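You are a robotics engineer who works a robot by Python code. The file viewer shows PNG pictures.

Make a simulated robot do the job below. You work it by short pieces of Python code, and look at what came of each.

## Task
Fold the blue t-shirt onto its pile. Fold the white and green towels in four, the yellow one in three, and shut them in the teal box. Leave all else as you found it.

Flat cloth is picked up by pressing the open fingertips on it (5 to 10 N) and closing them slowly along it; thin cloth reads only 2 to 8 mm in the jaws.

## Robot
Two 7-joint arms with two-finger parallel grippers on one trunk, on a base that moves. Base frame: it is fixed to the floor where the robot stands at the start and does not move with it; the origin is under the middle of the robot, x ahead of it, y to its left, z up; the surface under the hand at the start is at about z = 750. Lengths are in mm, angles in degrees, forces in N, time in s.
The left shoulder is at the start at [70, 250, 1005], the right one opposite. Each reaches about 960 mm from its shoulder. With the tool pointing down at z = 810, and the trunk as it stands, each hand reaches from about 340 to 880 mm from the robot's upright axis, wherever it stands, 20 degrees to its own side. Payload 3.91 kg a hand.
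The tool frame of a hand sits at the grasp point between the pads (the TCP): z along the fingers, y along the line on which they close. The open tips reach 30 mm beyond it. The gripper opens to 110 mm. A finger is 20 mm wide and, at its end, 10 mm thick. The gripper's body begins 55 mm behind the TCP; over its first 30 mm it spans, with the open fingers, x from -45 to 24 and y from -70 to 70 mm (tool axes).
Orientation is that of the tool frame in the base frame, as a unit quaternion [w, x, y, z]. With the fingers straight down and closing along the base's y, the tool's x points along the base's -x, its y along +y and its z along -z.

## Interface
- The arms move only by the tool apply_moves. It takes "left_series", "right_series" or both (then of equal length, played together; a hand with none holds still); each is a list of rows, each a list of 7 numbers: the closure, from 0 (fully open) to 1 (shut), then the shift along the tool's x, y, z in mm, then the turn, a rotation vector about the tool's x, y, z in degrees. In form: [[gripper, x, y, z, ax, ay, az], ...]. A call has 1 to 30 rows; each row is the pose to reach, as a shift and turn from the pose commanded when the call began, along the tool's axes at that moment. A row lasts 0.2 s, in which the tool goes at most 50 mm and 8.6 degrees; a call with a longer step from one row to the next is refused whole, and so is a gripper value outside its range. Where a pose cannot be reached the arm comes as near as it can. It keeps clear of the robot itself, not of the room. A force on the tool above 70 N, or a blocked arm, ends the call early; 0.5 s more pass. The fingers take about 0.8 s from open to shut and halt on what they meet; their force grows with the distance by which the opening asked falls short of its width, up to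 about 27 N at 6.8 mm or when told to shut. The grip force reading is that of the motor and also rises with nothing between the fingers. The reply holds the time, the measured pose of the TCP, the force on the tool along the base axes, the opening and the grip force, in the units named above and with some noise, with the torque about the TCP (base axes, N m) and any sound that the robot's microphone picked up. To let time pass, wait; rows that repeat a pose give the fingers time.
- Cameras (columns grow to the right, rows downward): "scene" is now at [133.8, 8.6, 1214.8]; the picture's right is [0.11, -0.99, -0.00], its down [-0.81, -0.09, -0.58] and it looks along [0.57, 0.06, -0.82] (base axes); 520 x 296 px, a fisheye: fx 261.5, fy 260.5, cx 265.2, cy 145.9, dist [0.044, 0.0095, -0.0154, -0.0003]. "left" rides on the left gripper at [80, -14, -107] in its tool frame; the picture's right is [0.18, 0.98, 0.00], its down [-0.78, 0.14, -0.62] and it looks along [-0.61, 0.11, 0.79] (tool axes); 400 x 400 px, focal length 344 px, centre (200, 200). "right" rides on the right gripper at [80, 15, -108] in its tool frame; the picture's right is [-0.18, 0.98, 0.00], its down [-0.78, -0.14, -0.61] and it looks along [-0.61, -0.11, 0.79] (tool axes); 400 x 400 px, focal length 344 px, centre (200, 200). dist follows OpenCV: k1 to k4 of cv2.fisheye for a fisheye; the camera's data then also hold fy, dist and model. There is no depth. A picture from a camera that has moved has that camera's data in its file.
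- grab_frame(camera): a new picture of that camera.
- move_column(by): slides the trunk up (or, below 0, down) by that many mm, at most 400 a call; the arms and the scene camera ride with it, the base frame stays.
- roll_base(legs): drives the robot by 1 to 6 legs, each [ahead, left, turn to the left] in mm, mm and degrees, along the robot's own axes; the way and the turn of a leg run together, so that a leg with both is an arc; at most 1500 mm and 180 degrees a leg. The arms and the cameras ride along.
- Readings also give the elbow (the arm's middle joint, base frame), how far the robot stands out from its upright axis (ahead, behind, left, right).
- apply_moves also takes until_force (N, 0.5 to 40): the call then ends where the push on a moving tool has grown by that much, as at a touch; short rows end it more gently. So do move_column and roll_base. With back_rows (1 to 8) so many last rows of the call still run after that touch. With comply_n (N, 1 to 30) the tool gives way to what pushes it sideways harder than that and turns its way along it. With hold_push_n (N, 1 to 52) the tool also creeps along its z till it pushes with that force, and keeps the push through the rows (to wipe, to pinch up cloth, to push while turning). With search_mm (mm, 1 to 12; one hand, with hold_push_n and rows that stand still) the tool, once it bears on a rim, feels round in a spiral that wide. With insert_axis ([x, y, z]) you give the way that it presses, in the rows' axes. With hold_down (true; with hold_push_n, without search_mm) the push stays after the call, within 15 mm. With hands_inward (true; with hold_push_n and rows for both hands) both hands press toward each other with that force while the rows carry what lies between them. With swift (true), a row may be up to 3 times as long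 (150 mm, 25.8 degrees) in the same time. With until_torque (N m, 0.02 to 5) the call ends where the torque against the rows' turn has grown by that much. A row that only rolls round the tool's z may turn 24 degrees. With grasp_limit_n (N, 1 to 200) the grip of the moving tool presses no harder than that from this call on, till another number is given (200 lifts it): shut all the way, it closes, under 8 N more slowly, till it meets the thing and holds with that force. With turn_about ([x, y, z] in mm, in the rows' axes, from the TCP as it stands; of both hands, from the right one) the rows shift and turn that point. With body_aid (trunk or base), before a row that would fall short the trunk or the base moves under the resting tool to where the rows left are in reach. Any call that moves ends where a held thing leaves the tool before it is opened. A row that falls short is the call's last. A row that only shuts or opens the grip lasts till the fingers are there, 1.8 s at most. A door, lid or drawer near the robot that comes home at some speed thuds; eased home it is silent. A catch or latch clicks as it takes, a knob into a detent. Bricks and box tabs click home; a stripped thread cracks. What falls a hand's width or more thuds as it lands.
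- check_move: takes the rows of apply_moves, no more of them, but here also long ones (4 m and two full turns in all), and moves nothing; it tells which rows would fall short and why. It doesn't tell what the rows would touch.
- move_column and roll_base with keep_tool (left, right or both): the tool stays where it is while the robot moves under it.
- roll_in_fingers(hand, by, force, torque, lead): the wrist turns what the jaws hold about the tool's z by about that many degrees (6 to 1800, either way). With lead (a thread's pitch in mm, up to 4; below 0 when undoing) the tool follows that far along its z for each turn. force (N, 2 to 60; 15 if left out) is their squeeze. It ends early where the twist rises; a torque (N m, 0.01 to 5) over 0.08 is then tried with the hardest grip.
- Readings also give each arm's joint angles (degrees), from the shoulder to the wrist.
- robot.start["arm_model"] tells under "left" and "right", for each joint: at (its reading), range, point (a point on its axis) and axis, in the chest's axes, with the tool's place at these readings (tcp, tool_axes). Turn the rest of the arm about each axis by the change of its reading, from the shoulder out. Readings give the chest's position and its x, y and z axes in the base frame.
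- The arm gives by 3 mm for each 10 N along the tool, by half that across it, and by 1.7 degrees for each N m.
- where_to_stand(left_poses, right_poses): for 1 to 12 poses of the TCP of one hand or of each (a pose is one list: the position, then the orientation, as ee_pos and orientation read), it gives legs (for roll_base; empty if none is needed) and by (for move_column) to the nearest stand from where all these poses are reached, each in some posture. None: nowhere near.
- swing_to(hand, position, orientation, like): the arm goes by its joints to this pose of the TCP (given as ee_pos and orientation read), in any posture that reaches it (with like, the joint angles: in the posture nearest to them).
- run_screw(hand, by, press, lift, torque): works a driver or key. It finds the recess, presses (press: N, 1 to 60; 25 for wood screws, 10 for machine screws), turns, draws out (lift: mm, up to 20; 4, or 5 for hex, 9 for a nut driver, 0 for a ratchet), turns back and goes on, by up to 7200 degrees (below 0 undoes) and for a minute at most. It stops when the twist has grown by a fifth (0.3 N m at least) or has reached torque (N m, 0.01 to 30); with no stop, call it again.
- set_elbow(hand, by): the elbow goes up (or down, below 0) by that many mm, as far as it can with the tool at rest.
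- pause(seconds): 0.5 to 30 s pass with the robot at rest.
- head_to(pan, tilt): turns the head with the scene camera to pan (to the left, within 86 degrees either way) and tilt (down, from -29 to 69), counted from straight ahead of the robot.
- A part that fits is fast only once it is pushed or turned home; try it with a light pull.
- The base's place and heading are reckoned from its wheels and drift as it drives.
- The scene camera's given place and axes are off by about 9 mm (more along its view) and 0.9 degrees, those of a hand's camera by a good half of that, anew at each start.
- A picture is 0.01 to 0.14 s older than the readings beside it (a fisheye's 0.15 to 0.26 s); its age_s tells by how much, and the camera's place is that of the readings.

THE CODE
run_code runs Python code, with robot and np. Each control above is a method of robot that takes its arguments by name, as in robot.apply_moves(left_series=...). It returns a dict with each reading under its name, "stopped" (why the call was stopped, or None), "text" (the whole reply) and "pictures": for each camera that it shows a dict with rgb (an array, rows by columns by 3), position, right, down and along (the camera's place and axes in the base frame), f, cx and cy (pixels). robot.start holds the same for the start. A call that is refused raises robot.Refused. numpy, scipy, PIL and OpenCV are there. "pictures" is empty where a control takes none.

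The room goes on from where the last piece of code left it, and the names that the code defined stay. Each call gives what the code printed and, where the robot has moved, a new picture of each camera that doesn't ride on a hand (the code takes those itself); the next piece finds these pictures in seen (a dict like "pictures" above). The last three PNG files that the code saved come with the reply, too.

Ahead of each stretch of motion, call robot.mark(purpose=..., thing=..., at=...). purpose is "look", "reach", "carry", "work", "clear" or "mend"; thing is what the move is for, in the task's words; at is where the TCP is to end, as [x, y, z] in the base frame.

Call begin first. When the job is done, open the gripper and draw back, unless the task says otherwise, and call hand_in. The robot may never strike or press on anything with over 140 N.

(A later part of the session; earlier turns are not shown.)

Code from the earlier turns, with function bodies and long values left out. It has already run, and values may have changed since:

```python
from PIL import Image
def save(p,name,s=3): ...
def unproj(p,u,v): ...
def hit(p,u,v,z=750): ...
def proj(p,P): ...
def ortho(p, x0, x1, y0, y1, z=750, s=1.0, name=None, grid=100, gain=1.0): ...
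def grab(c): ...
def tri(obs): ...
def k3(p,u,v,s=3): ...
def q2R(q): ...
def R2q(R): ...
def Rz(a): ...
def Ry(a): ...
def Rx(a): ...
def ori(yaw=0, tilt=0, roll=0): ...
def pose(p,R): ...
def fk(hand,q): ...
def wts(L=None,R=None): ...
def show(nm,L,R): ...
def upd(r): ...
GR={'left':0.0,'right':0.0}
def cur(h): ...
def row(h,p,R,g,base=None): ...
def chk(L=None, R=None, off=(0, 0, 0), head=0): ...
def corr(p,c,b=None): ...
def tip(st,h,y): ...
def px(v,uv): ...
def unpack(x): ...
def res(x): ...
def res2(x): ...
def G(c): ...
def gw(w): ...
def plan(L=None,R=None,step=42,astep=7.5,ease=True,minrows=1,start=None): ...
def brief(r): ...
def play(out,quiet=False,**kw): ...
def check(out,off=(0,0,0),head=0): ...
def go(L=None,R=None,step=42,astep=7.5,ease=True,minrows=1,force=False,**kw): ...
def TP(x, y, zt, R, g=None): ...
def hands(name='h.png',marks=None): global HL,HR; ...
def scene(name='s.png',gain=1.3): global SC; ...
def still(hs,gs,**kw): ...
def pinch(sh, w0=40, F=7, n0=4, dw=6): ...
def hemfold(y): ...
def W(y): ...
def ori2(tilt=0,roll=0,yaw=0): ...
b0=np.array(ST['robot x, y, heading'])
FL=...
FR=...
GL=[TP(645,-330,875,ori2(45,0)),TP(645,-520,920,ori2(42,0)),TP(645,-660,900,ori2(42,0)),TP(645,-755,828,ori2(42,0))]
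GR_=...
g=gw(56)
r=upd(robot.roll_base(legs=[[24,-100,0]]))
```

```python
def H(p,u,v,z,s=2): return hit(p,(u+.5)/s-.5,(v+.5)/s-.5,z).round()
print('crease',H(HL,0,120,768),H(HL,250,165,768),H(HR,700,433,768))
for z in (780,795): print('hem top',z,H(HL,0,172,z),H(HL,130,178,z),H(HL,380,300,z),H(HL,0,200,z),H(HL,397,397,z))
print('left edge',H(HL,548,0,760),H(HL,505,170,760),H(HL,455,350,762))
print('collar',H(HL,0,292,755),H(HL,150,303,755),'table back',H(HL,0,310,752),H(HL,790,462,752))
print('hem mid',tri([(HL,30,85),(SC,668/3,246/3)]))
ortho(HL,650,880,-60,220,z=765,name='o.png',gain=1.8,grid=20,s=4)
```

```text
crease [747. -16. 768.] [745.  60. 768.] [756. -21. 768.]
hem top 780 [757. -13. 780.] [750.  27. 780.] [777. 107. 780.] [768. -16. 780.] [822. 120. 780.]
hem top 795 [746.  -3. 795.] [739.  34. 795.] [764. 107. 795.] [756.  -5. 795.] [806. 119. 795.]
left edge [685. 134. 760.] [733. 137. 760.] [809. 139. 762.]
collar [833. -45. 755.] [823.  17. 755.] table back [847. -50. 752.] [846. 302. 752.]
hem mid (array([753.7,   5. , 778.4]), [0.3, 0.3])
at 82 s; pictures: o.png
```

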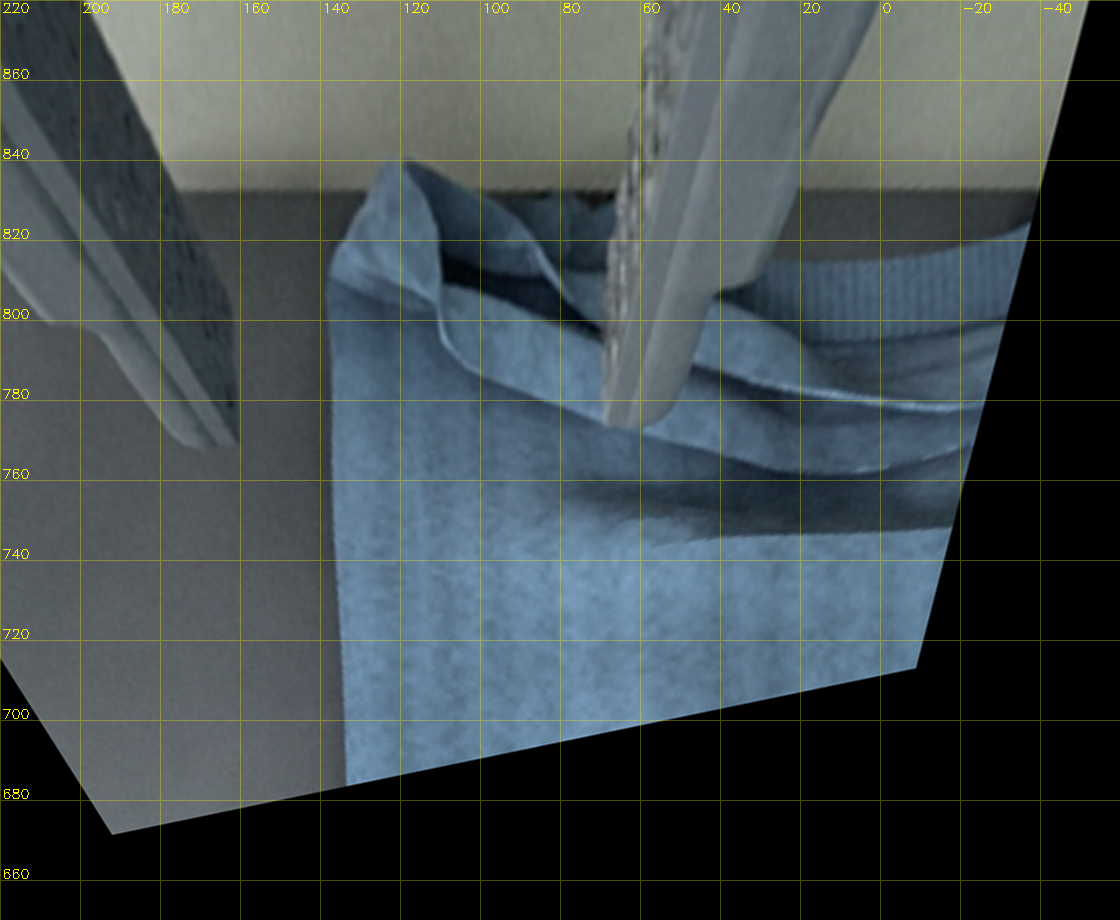

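```python
robot.mark(purpose='reach',thing='blue t-shirt',at=[743,121,820])
r=go([TP(738,117,820,ori2(10,-6)),TP(748,118,795,ori2(10,-7))],[TP(555,20,835,ori2(2,-3)),TP(540,106,800,ori2(0,-7))])
hands(); 
a=ortho(HL,660,840,40,200,z=758,gain=1.8,grid=20,s=4); b_=ortho(HR,450,630,40,200,z=758,gain=1.8,grid=20,s=4)
Image.fromarray(np.hstack([a,b_])).save('o.png')
```

```text
t=84.8 stop=None
 left p=[743.1, 123.0, 823.2] F=[0.0, -0.5, 0.1] w=55.4 gf=0.0 q=[81, 34, -73, 75, 78, -87, 39] elb=[408, 357, 955]
 right p=[539.6, 109.4, 828.5] F=[0.1, 0.1, 0.1] w=55.4 gf=0.1 q=[94, -15, -92, 65, -87, 96, -100] elb=[449, -229, 1026]
 chest [3.8, -99.5, 1002.8] base [-0.8, -100.1, -0.1]
 left joints allow a turn about the tool's z of: [210.0, -130.0] | right joints allow a turn about the tool's z of: [270.0, -70.0]
at 85 s; pictures: scene, h.png, o.png
```

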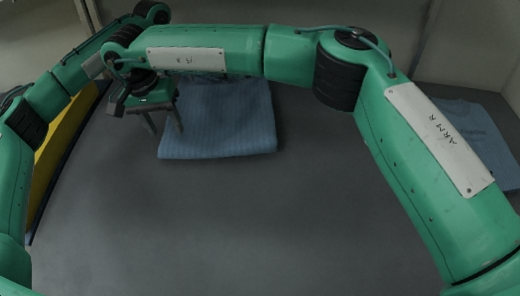

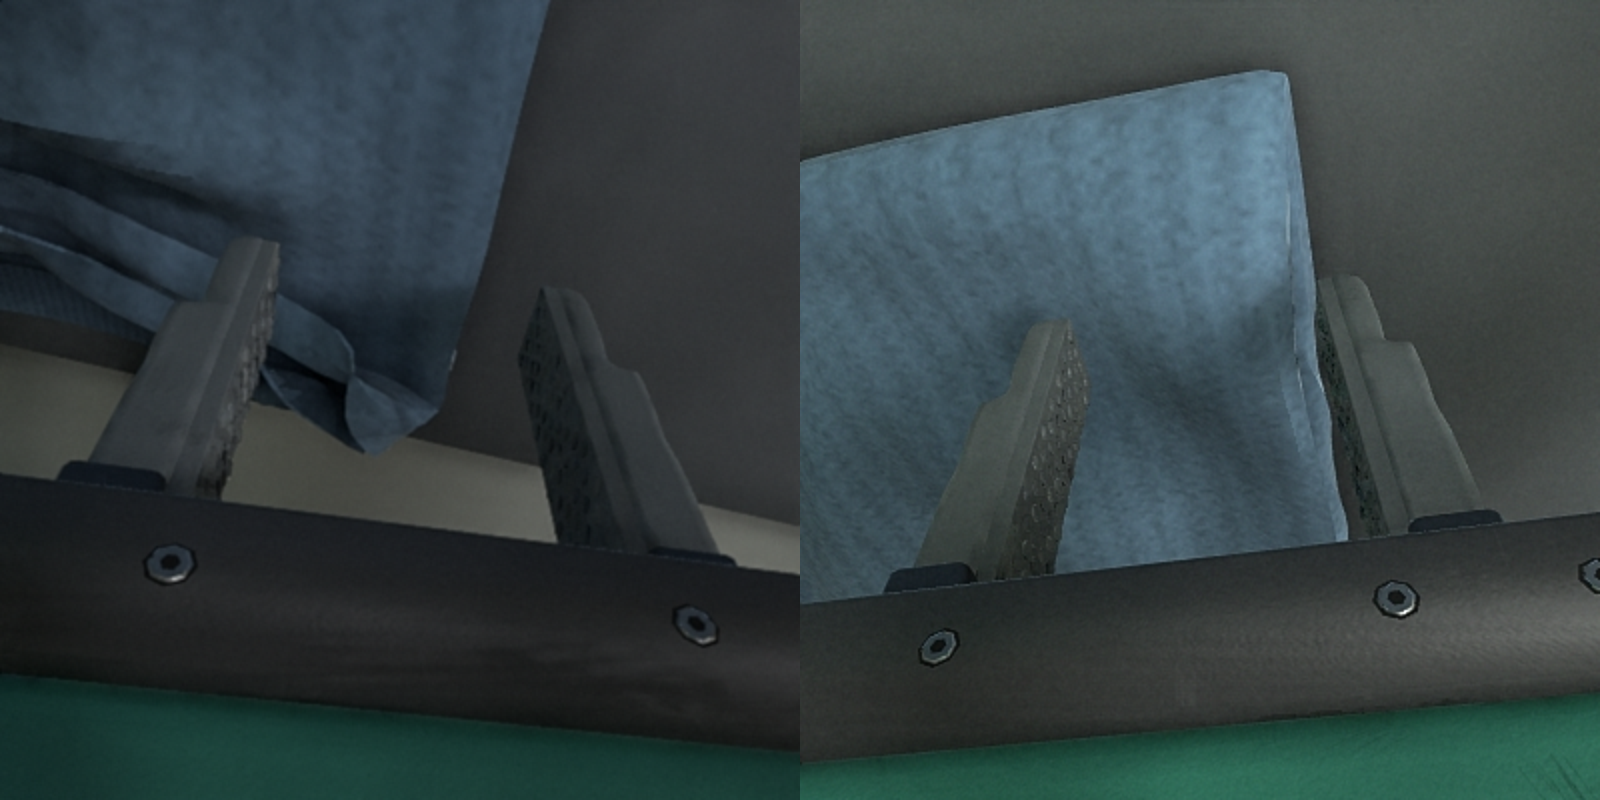

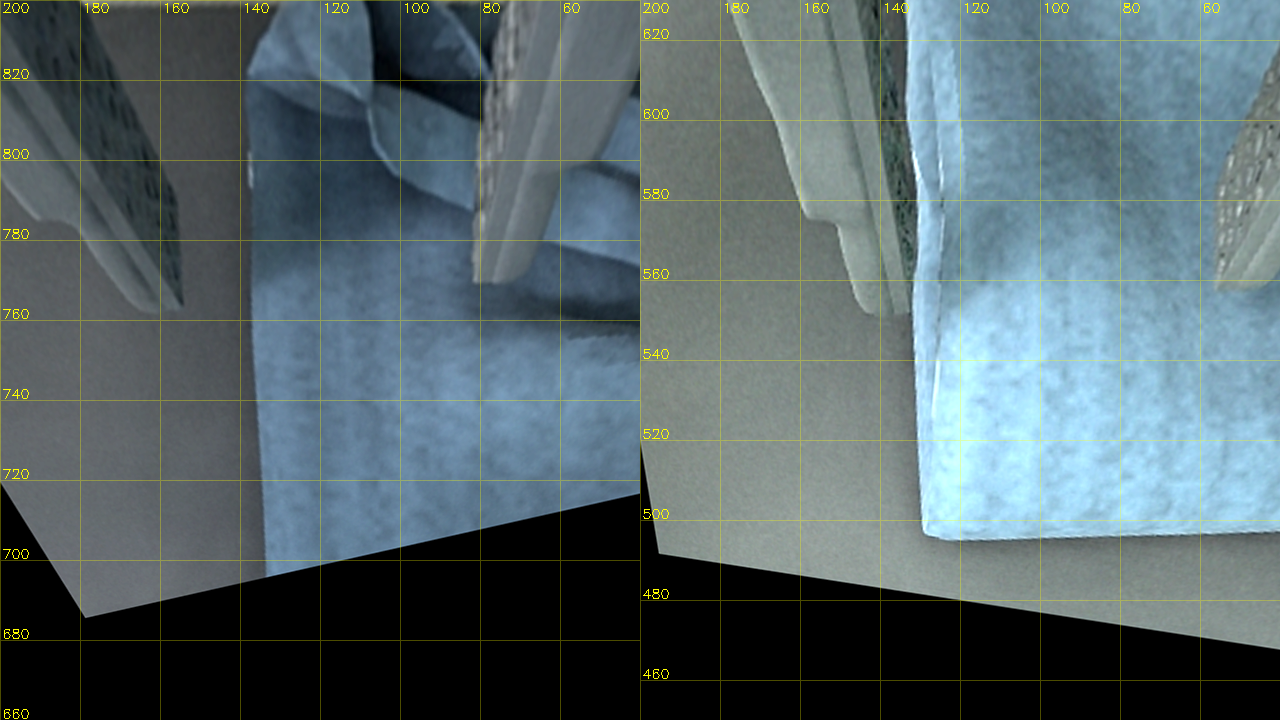

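```python
def scoop_pose(x,yin,zin,w,tilt,roll):
    R=ori2(tilt,roll); return (np.array([x,yin,zin])+R@np.array([0,w/2,-29.]),R,gw(w))
P={'left':(750,86.5,10),'right':(533,81,0)}
r=go([scoop_pose(750,86.5,768,56,10,-8.5)],[scoop_pose(533,81,767,56,0,-8.5)],step=18,quiet=True)
robot.mark(purpose='work',thing='blue t-shirt',at=[745,100,790])
args={}
for h,(x,y,t) in P.items():
    b=scoop_pose(x,y,767,56,t,-8.5); rows=[[gw(56),0,0,0,0,0,0]]*5
    for w,ro,gg in [(50,-9.3,50),(44,-10.3,44),(38,-11.6,38),(32,-13.3,32),(26,-15.5,26),(20,-18,20),(16,-19,0),(15,-19,0),(15,-19,0),(15,-19,0)]:
        p,R,_=scoop_pose(x,y,767,w,t,ro); rows.append(row(h,p,R,gw(gg),base=b[:2]))
    args[h+'_series']=rows
r=upd(robot.apply_moves(**args,hold_push_n=8)); GR.update(left=1.,right=1.); brief(r)
hands(); scene()
```

```text
t=90.4 stop=None
 left p=[745.5, 100.4, 791.4] F=[-0.1, 0.0, 9.6] w=8.6 gf=27.4 q=[74, 34, -67, 74, 83, -79, 38] elb=[399, 359, 917]
 right p=[534.1, 96.5, 788.5] F=[2.2, 0.7, 9.1] w=9.8 gf=26.3 q=[92, -20, -98, 60, -88, 102, -101] elb=[439, -199, 1012]
 chest [2.0, -99.8, 1003.0] base [-0.8, -100.2, -0.1]
 left_mean force: [-0.39, 0.27, 9.62] | right_mean force: [1.84, 0.18, 8.39] | left joints allow a turn about the tool's z of: [200.0, -130.0] | right joints allow a turn about the tool's z of: [270.0, -70.0]
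at 91 s; pictures: scene, h.png, s.png
```

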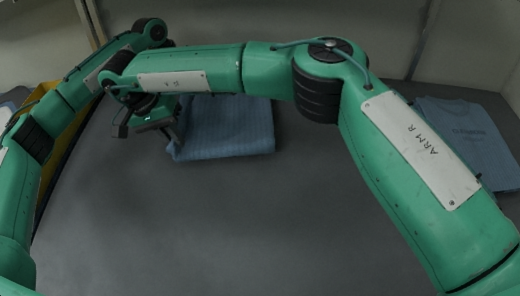

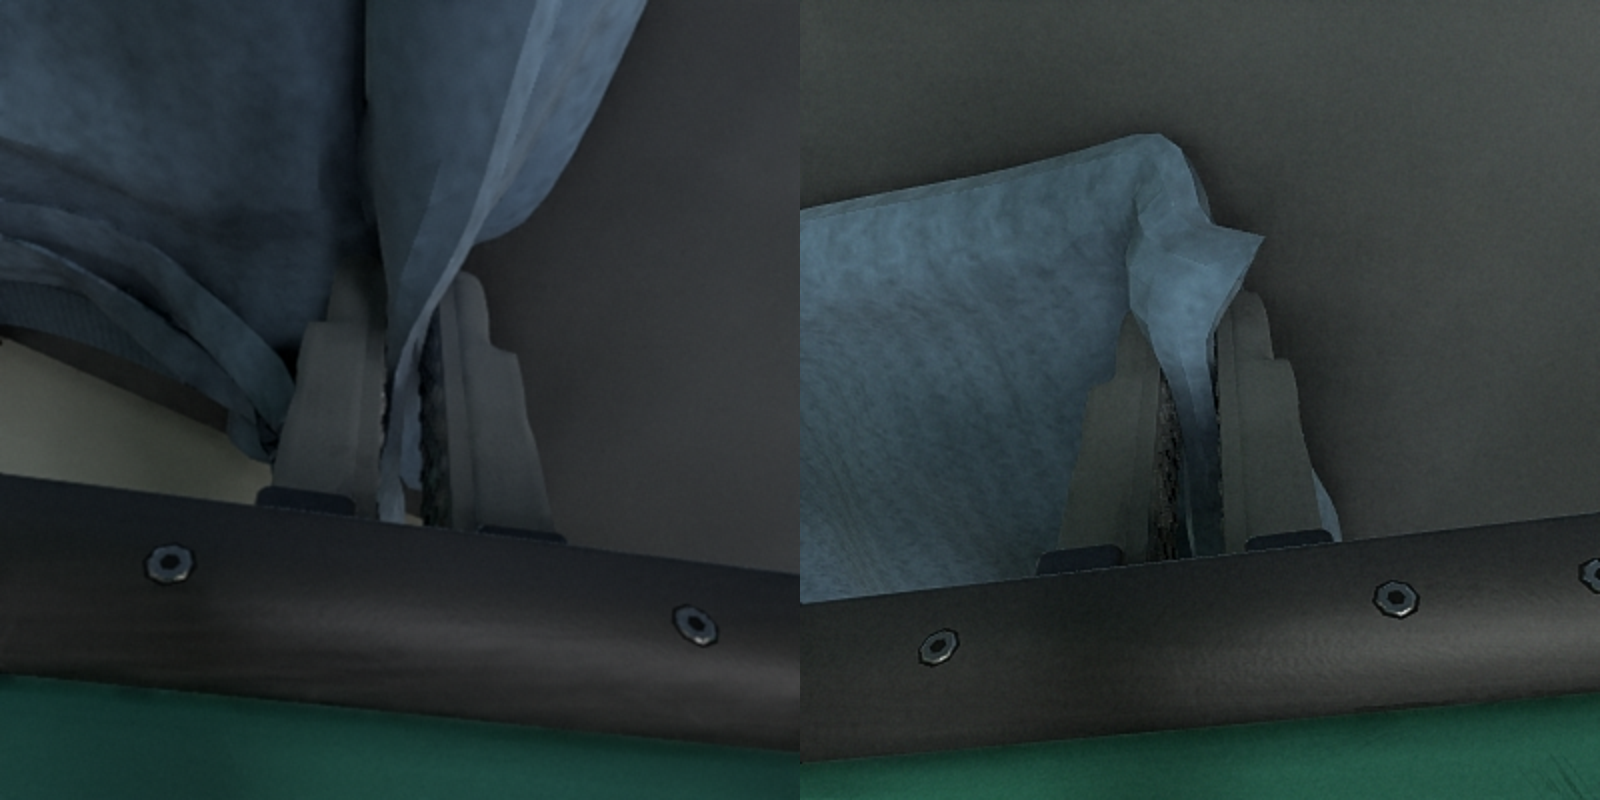

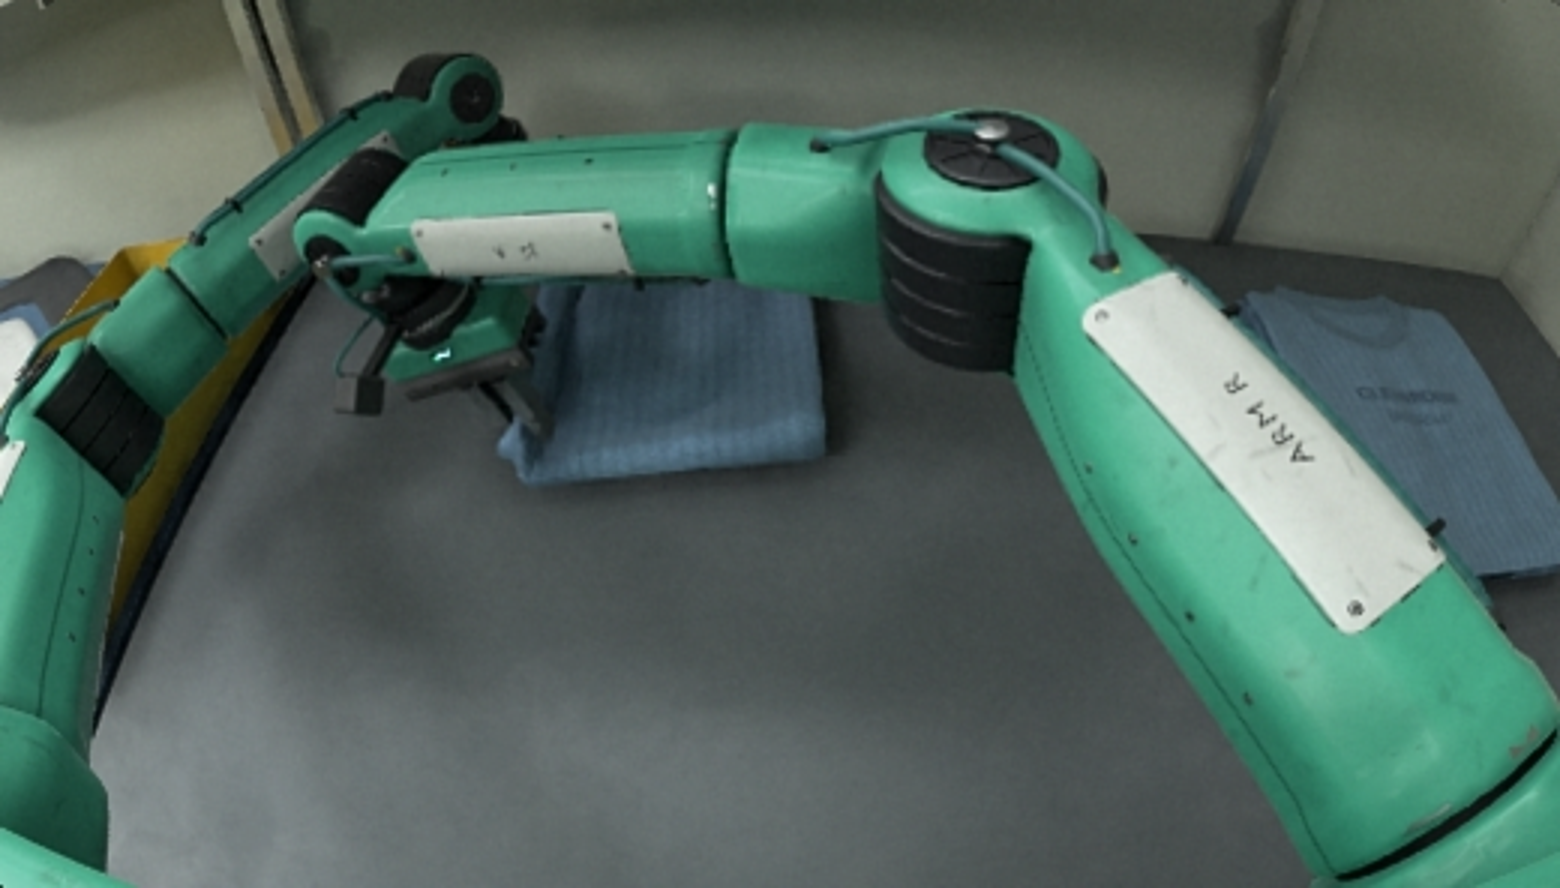

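```python
robot.mark(purpose='carry',thing='blue t-shirt',at=[730,65,845])
r=go([TP(747,85,785,ori2(11,-15),1),TP(740,62,822,ori2(16,-5))],[TP(530,82,785,ori2(1,-15),1),TP(524,58,822,ori2(4,-5))],step=25,grasp_limit_n=200)
hands(); scene()
```

```text
t=91.8 stop=None
 left p=[732.6, 65.5, 845.3] F=[-1.2, -0.4, 0.0] w=7.9 gf=25.6 q=[82, 31, -72, 81, 72, -88, 48] elb=[420, 337, 958]
 right p=[521.5, 60.8, 847.5] F=[1.5, 0.1, -0.4] w=8.6 gf=22.5 q=[96, -6, -91, 81, -88, 94, -94] elb=[463, -292, 1042]
 chest [3.8, -99.9, 1003.1] base [-0.9, -100.1, -0.1]
 left joints allow a turn about the tool's z of: [220.0, -130.0] | right joints allow a turn about the tool's z of: [280.0, -70.0]
at 92 s; pictures: scene, h.png, s.png
```

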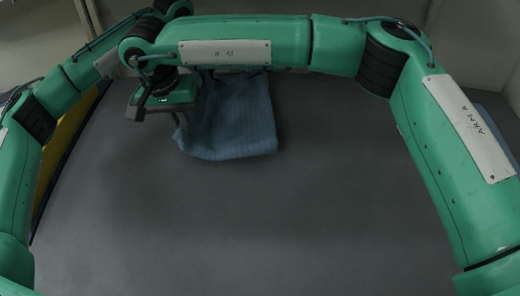

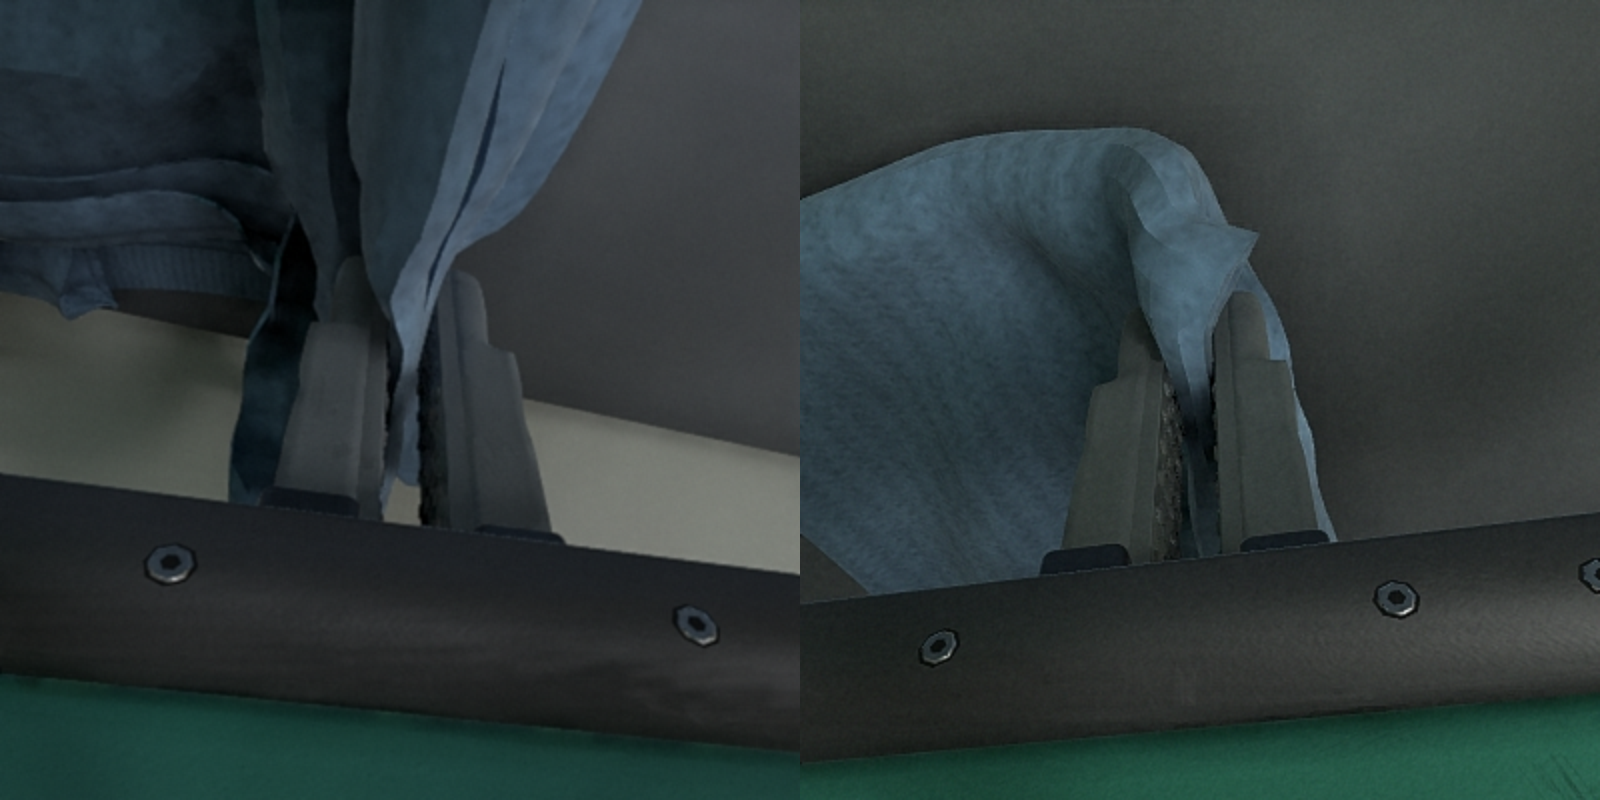

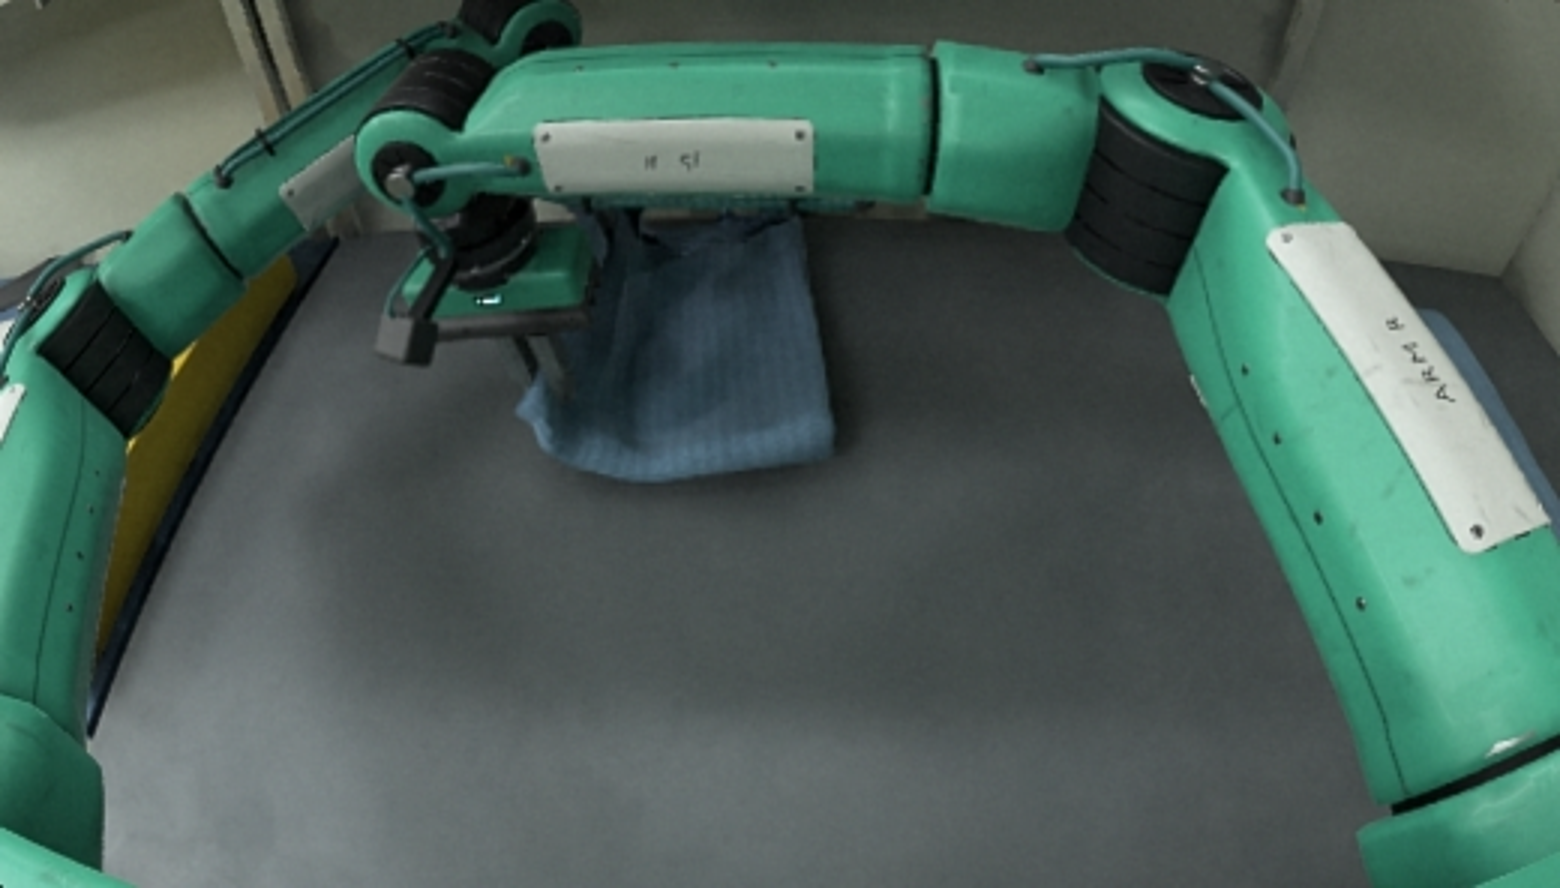

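```python
FL=[TP(722,-20,915,ori2(34,18)),TP(697,-130,962,ori2(45,28)),TP(670,-250,930,ori2(45,16)),TP(650,-335,872,ori2(45,2))]
FR=[TP(509,-24,915,ori2(10,12)),TP(484,-134,962,ori2(15,24)),TP(457,-250,930,ori2(19,24)),TP(437,-335,872,ori2(21,22))]
out=plan(FL,FR,step=36)
for e in out['left']:
    w=e[0]-e[1][:,2]*190; print(w.round(),end=' ')
print(check(out))
r=go(FL,FR,step=36)
hands(); scene()
```

```text
[ 670.   61. 1042.] [ 649.   21. 1063.] [ 628.  -19. 1078.] [ 607.  -61. 1086.] [ 589.  -97. 1093.] [ 573. -133. 1100.] [ 556. -170. 1103.] [ 541. -206. 1099.] [ 533. -233. 1098.] [ 525. -260. 1092.] [ 517. -285. 1082.] [ 510. -306. 1071.] [ 503. -323. 1054.] [ 498. -335. 1036.] [ 495. -340. 1027.] every row is in reach
t=95.7 stop=None
 left p=[630.0, -340.5, 889.1] F=[-3.9, -0.7, 0.4] w=7.7 gf=25.4 q=[89, -15, -85, 71, 42, -93, 83] elb=[450, 23, 996]
 right p=[428.6, -349.0, 894.4] F=[3.3, 0.7, -1.1] w=8.6 gf=22.6 q=[84, 76, -72, 140, -91, 71, -111] elb=[183, -735, 998]
 chest [2.6, -103.5, 1003.1] base [-0.8, -100.1, -0.1]
 left joints allow a turn about the tool's z of: [260.0, -110.0] | right joints allow a turn about the tool's z of: [120.0, -60.0]
at 96 s; pictures: scene, h.png, s.png
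```

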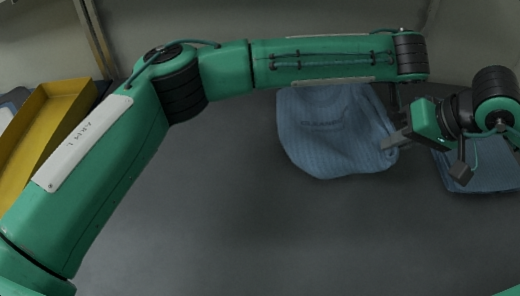

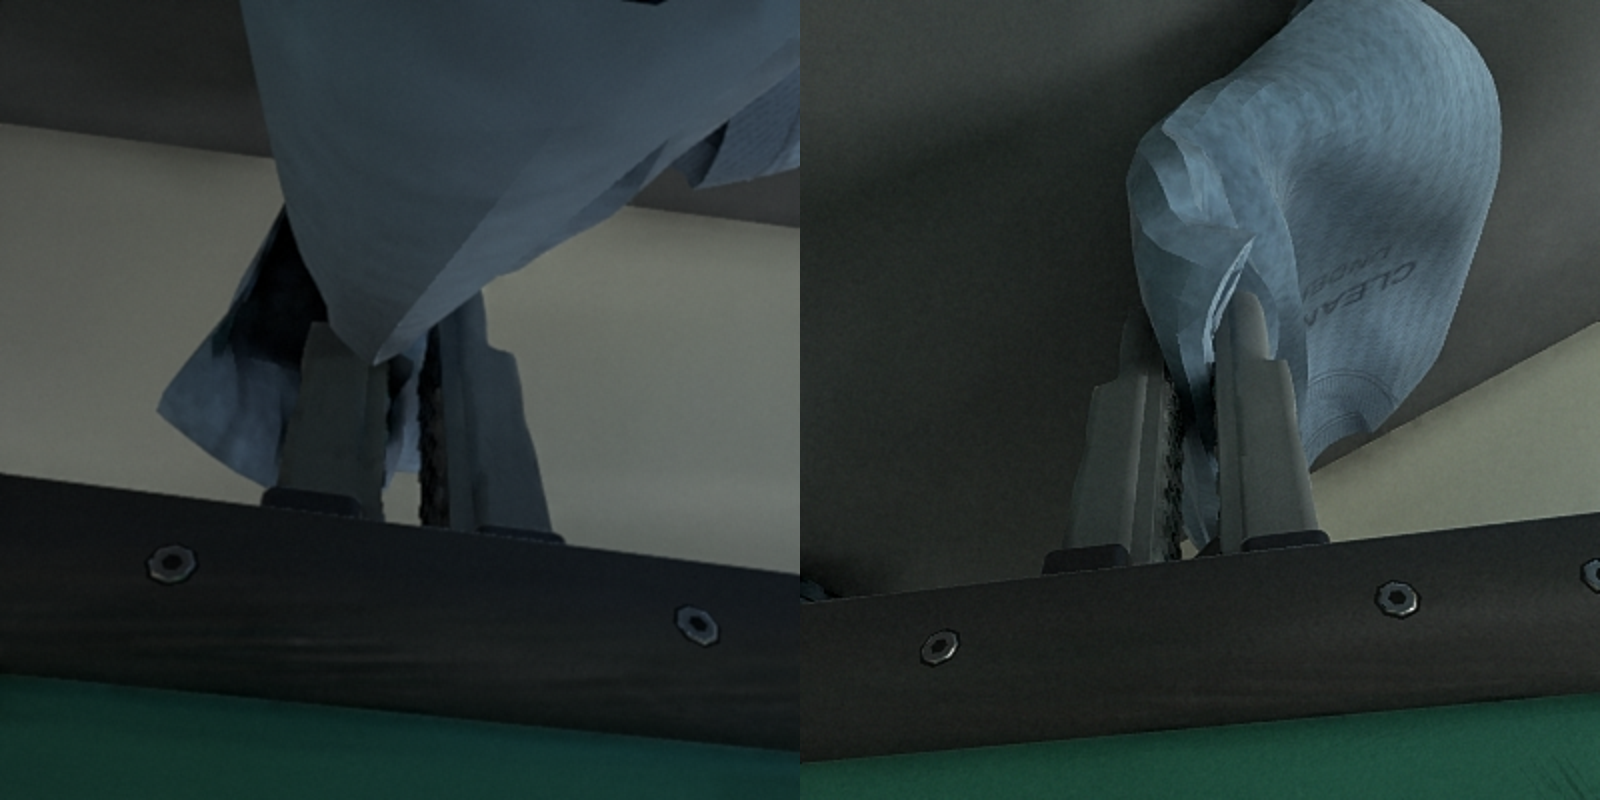

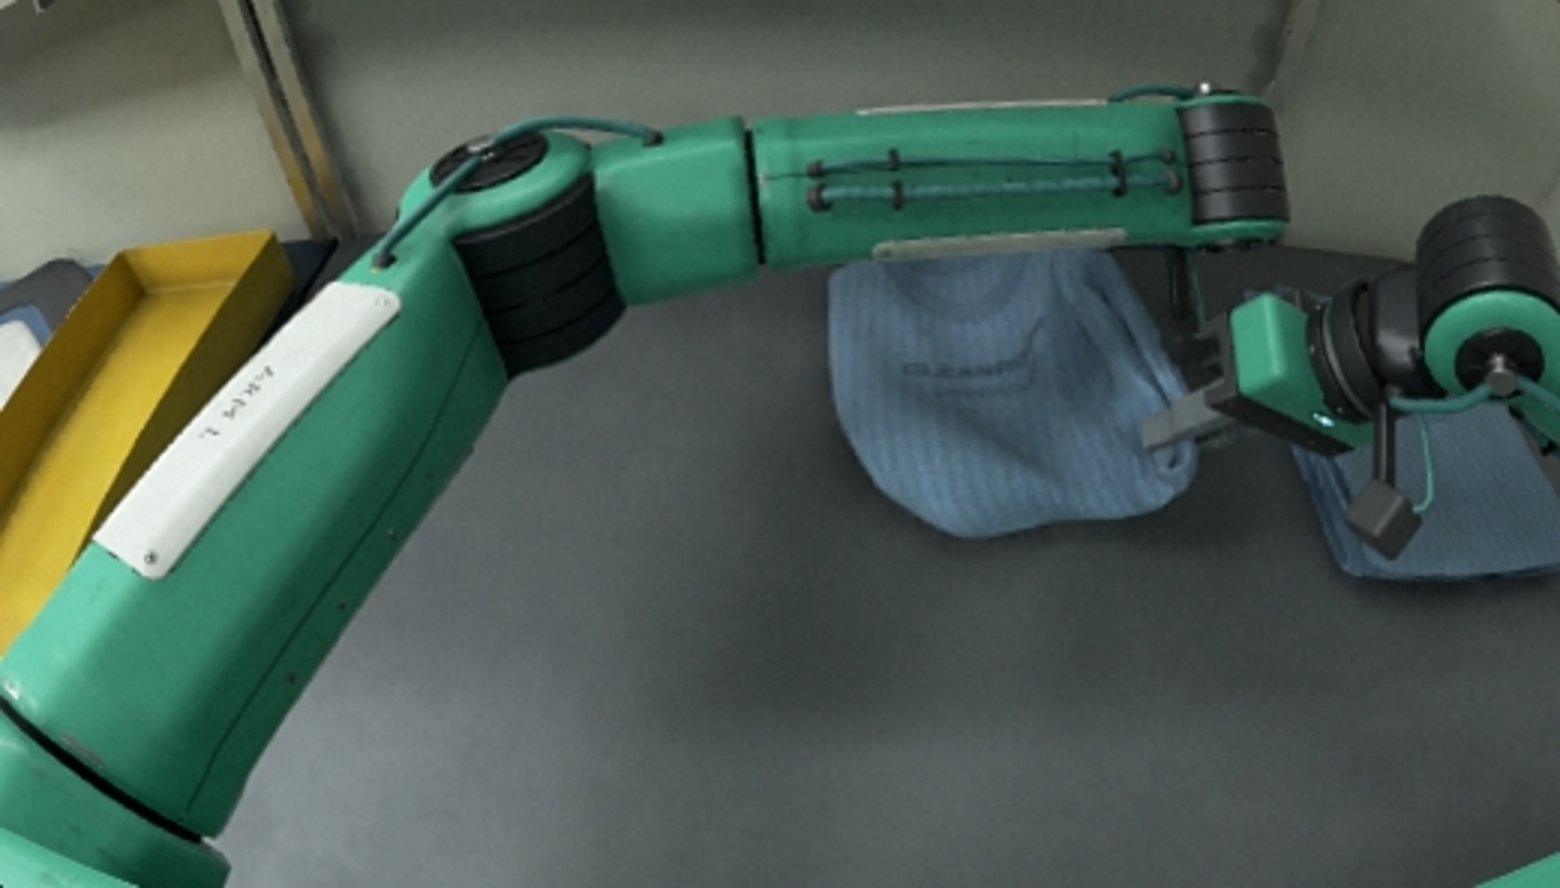

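```python
ortho(SC,300,900,-600,100,z=770,name='o.png',gain=1.6,grid=50,s=1.7)
im=Image.fromarray(np.clip(SC['rgb'][70:200,260:420]*1.6,0,255).astype(np.uint8)).resize((1280,1040),Image.LANCZOS); im.save('c.png')
```

```text
at 96 s; pictures: o.png, c.png
```

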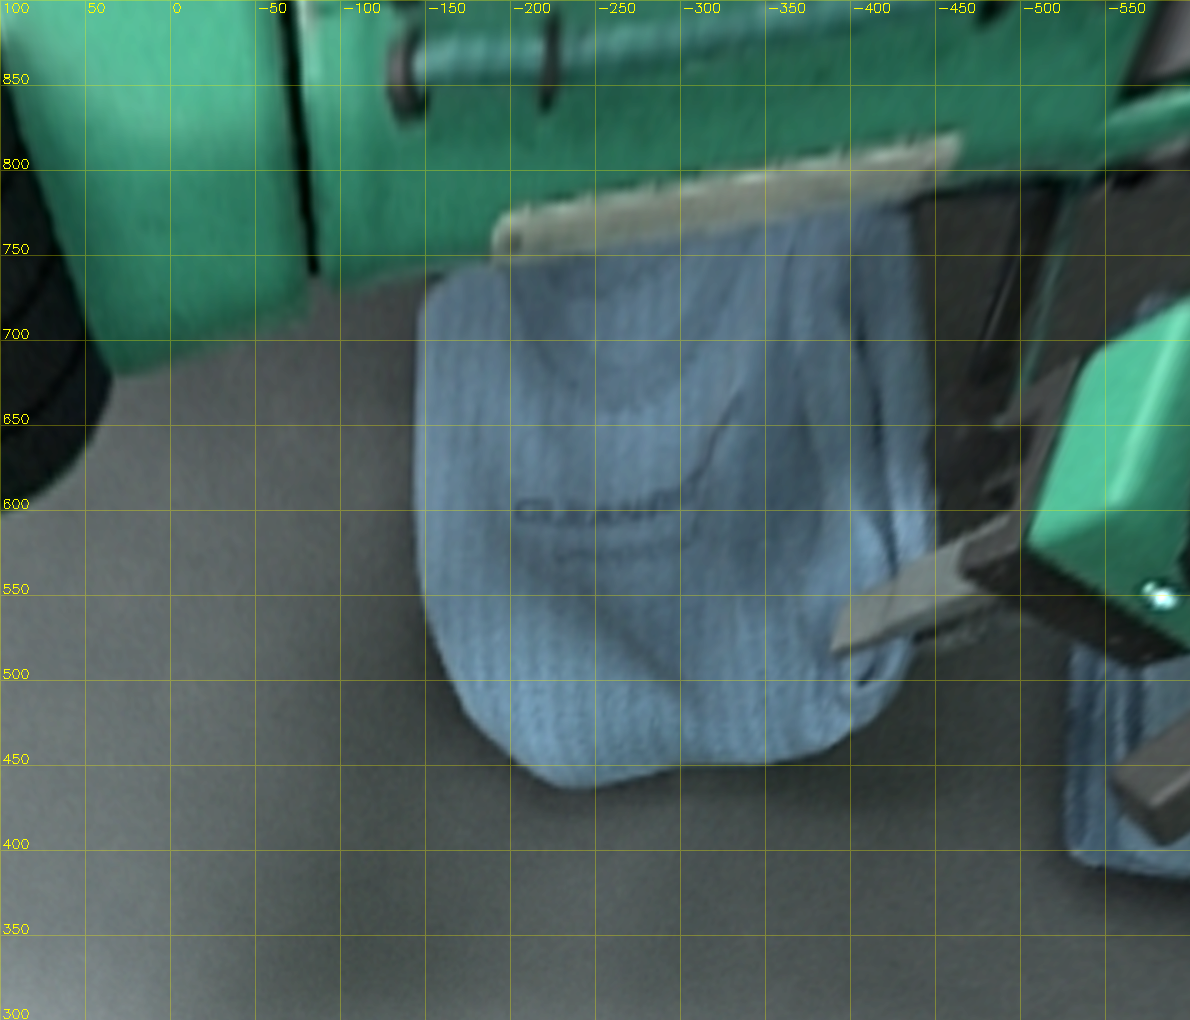

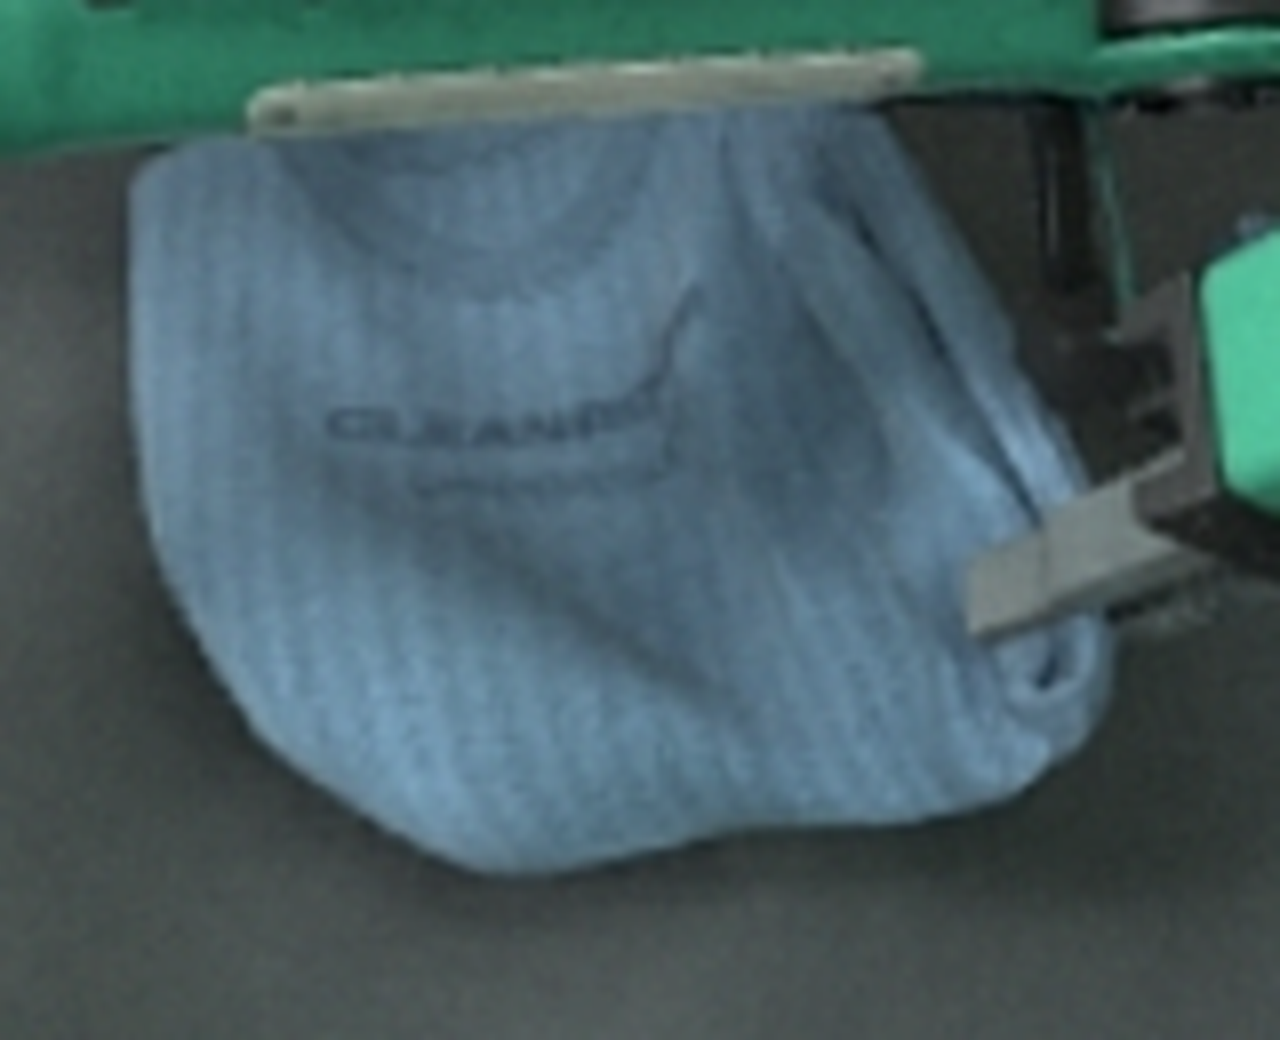

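```python
robot.mark(purpose='carry',thing='blue t-shirt',at=[630,-345,895])
r=go([TP(643,-338,874,ori2(36,0,-5))],[TP(440,-338,874,ori2(20,14,-5))],step=25)
r=upd(robot.roll_base(legs=[[0,0,-63]],keep_tool='both')); brief(r)
r=upd(robot.head_to(pan=15,tilt=45))
hands(); scene()
```

```text
t=97.8 stop=None
 left p=[627.3, -332.5, 897.2] F=[-0.8, -1.0, -0.1] w=7.7 gf=25.8 q=[88, -13, -80, 72, 49, -91, 76] elb=[455, 41, 993]
 right p=[429.9, -340.5, 900.5] F=[0.6, 0.4, -0.6] w=8.6 gf=22.1 q=[88, 68, -72, 140, -95, 83, -100] elb=[232, -717, 1004]
 chest [2.8, -103.1, 1003.1] base [-0.8, -100.1, -0.1]
 left joints allow a turn about the tool's z of: [250.0, -110.0] | right joints allow a turn about the tool's z of: [270.0, -70.0]
t=107.7 stop=None
 left p=[625.3, -339.0, 897.2] F=[-1.4, -0.2, -0.3] w=7.7 gf=24.8 q=[77, 75, -67, 127, 58, -110, 100] elb=[649, 11, 985]
 right p=[427.4, -344.3, 901.4] F=[0.5, 0.2, -0.2] w=8.6 gf=21.8 q=[90, -10, -79, 92, -94, 77, -133] elb=[56, -587, 1008]
 chest [2.7, -103.1, 1002.9] base [1.3, -102.7, -63.8]
at 109 s; pictures: scene, h.png, s.png
```

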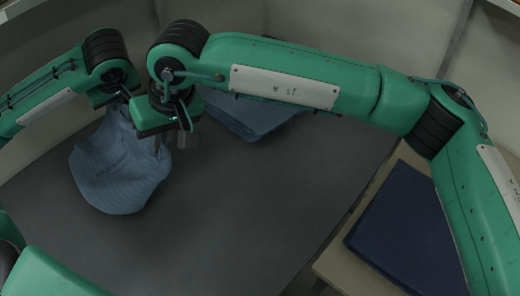

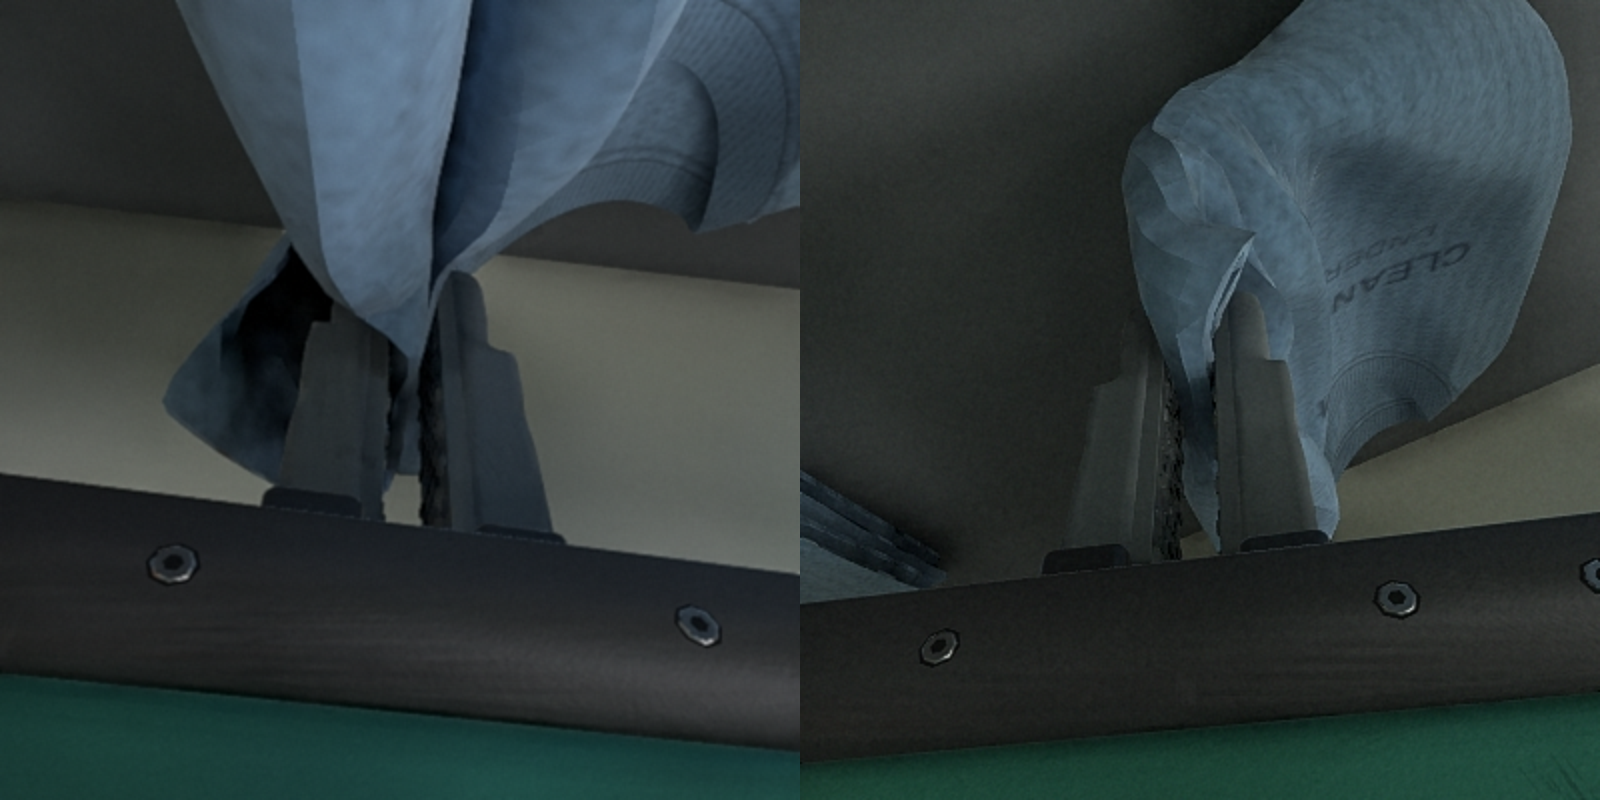

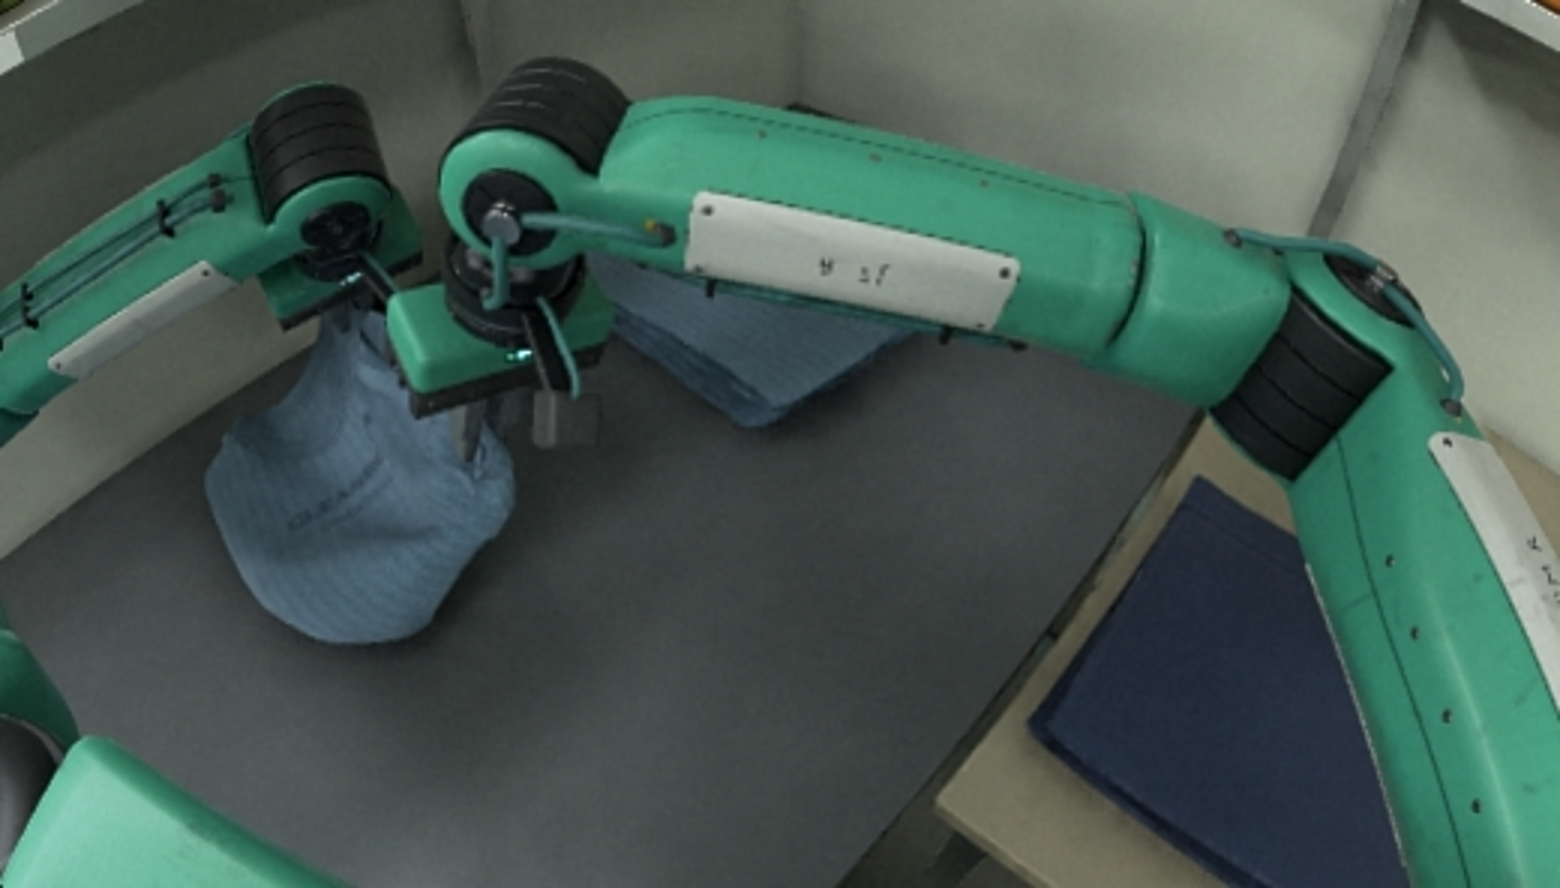

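```python
robot.mark(purpose='carry',thing='blue t-shirt',at=[615,-540,935])
r=go([TP(638,-430,895,ori2(36,0,-7)),TP(632,-545,915,ori2(36,0,-10))],[TP(434,-430,895,ori2(20,8,-8)),TP(428,-545,915,ori2(20,2,-12))],step=32)
hands(); scene(); ortho(SC,250,850,-900,-200,z=765,name='o.png',gain=1.6,grid=50,s=1.7)
```

```text
t=111.5 stop=None
 left p=[613.2, -543.0, 938.6] F=[-1.1, 0.1, -0.3] w=7.7 gf=25.5 q=[93, 48, -80, 98, 57, -108, 95] elb=[633, -182, 1021]
 right p=[416.6, -544.6, 941.6] F=[0.5, 0.2, -0.4] w=8.4 gf=21.9 q=[96, 0, -79, 81, -94, 83, -150] elb=[-3, -624, 1049]
 chest [2.4, -104.6, 1002.8] base [1.3, -102.7, -63.8]
 left joints allow a turn about the tool's z of: [270.0, -80.0] | right joints allow a turn about the tool's z of: [130.0, -20.0]
at 112 s; pictures: scene, h.png, s.png, o.png
```

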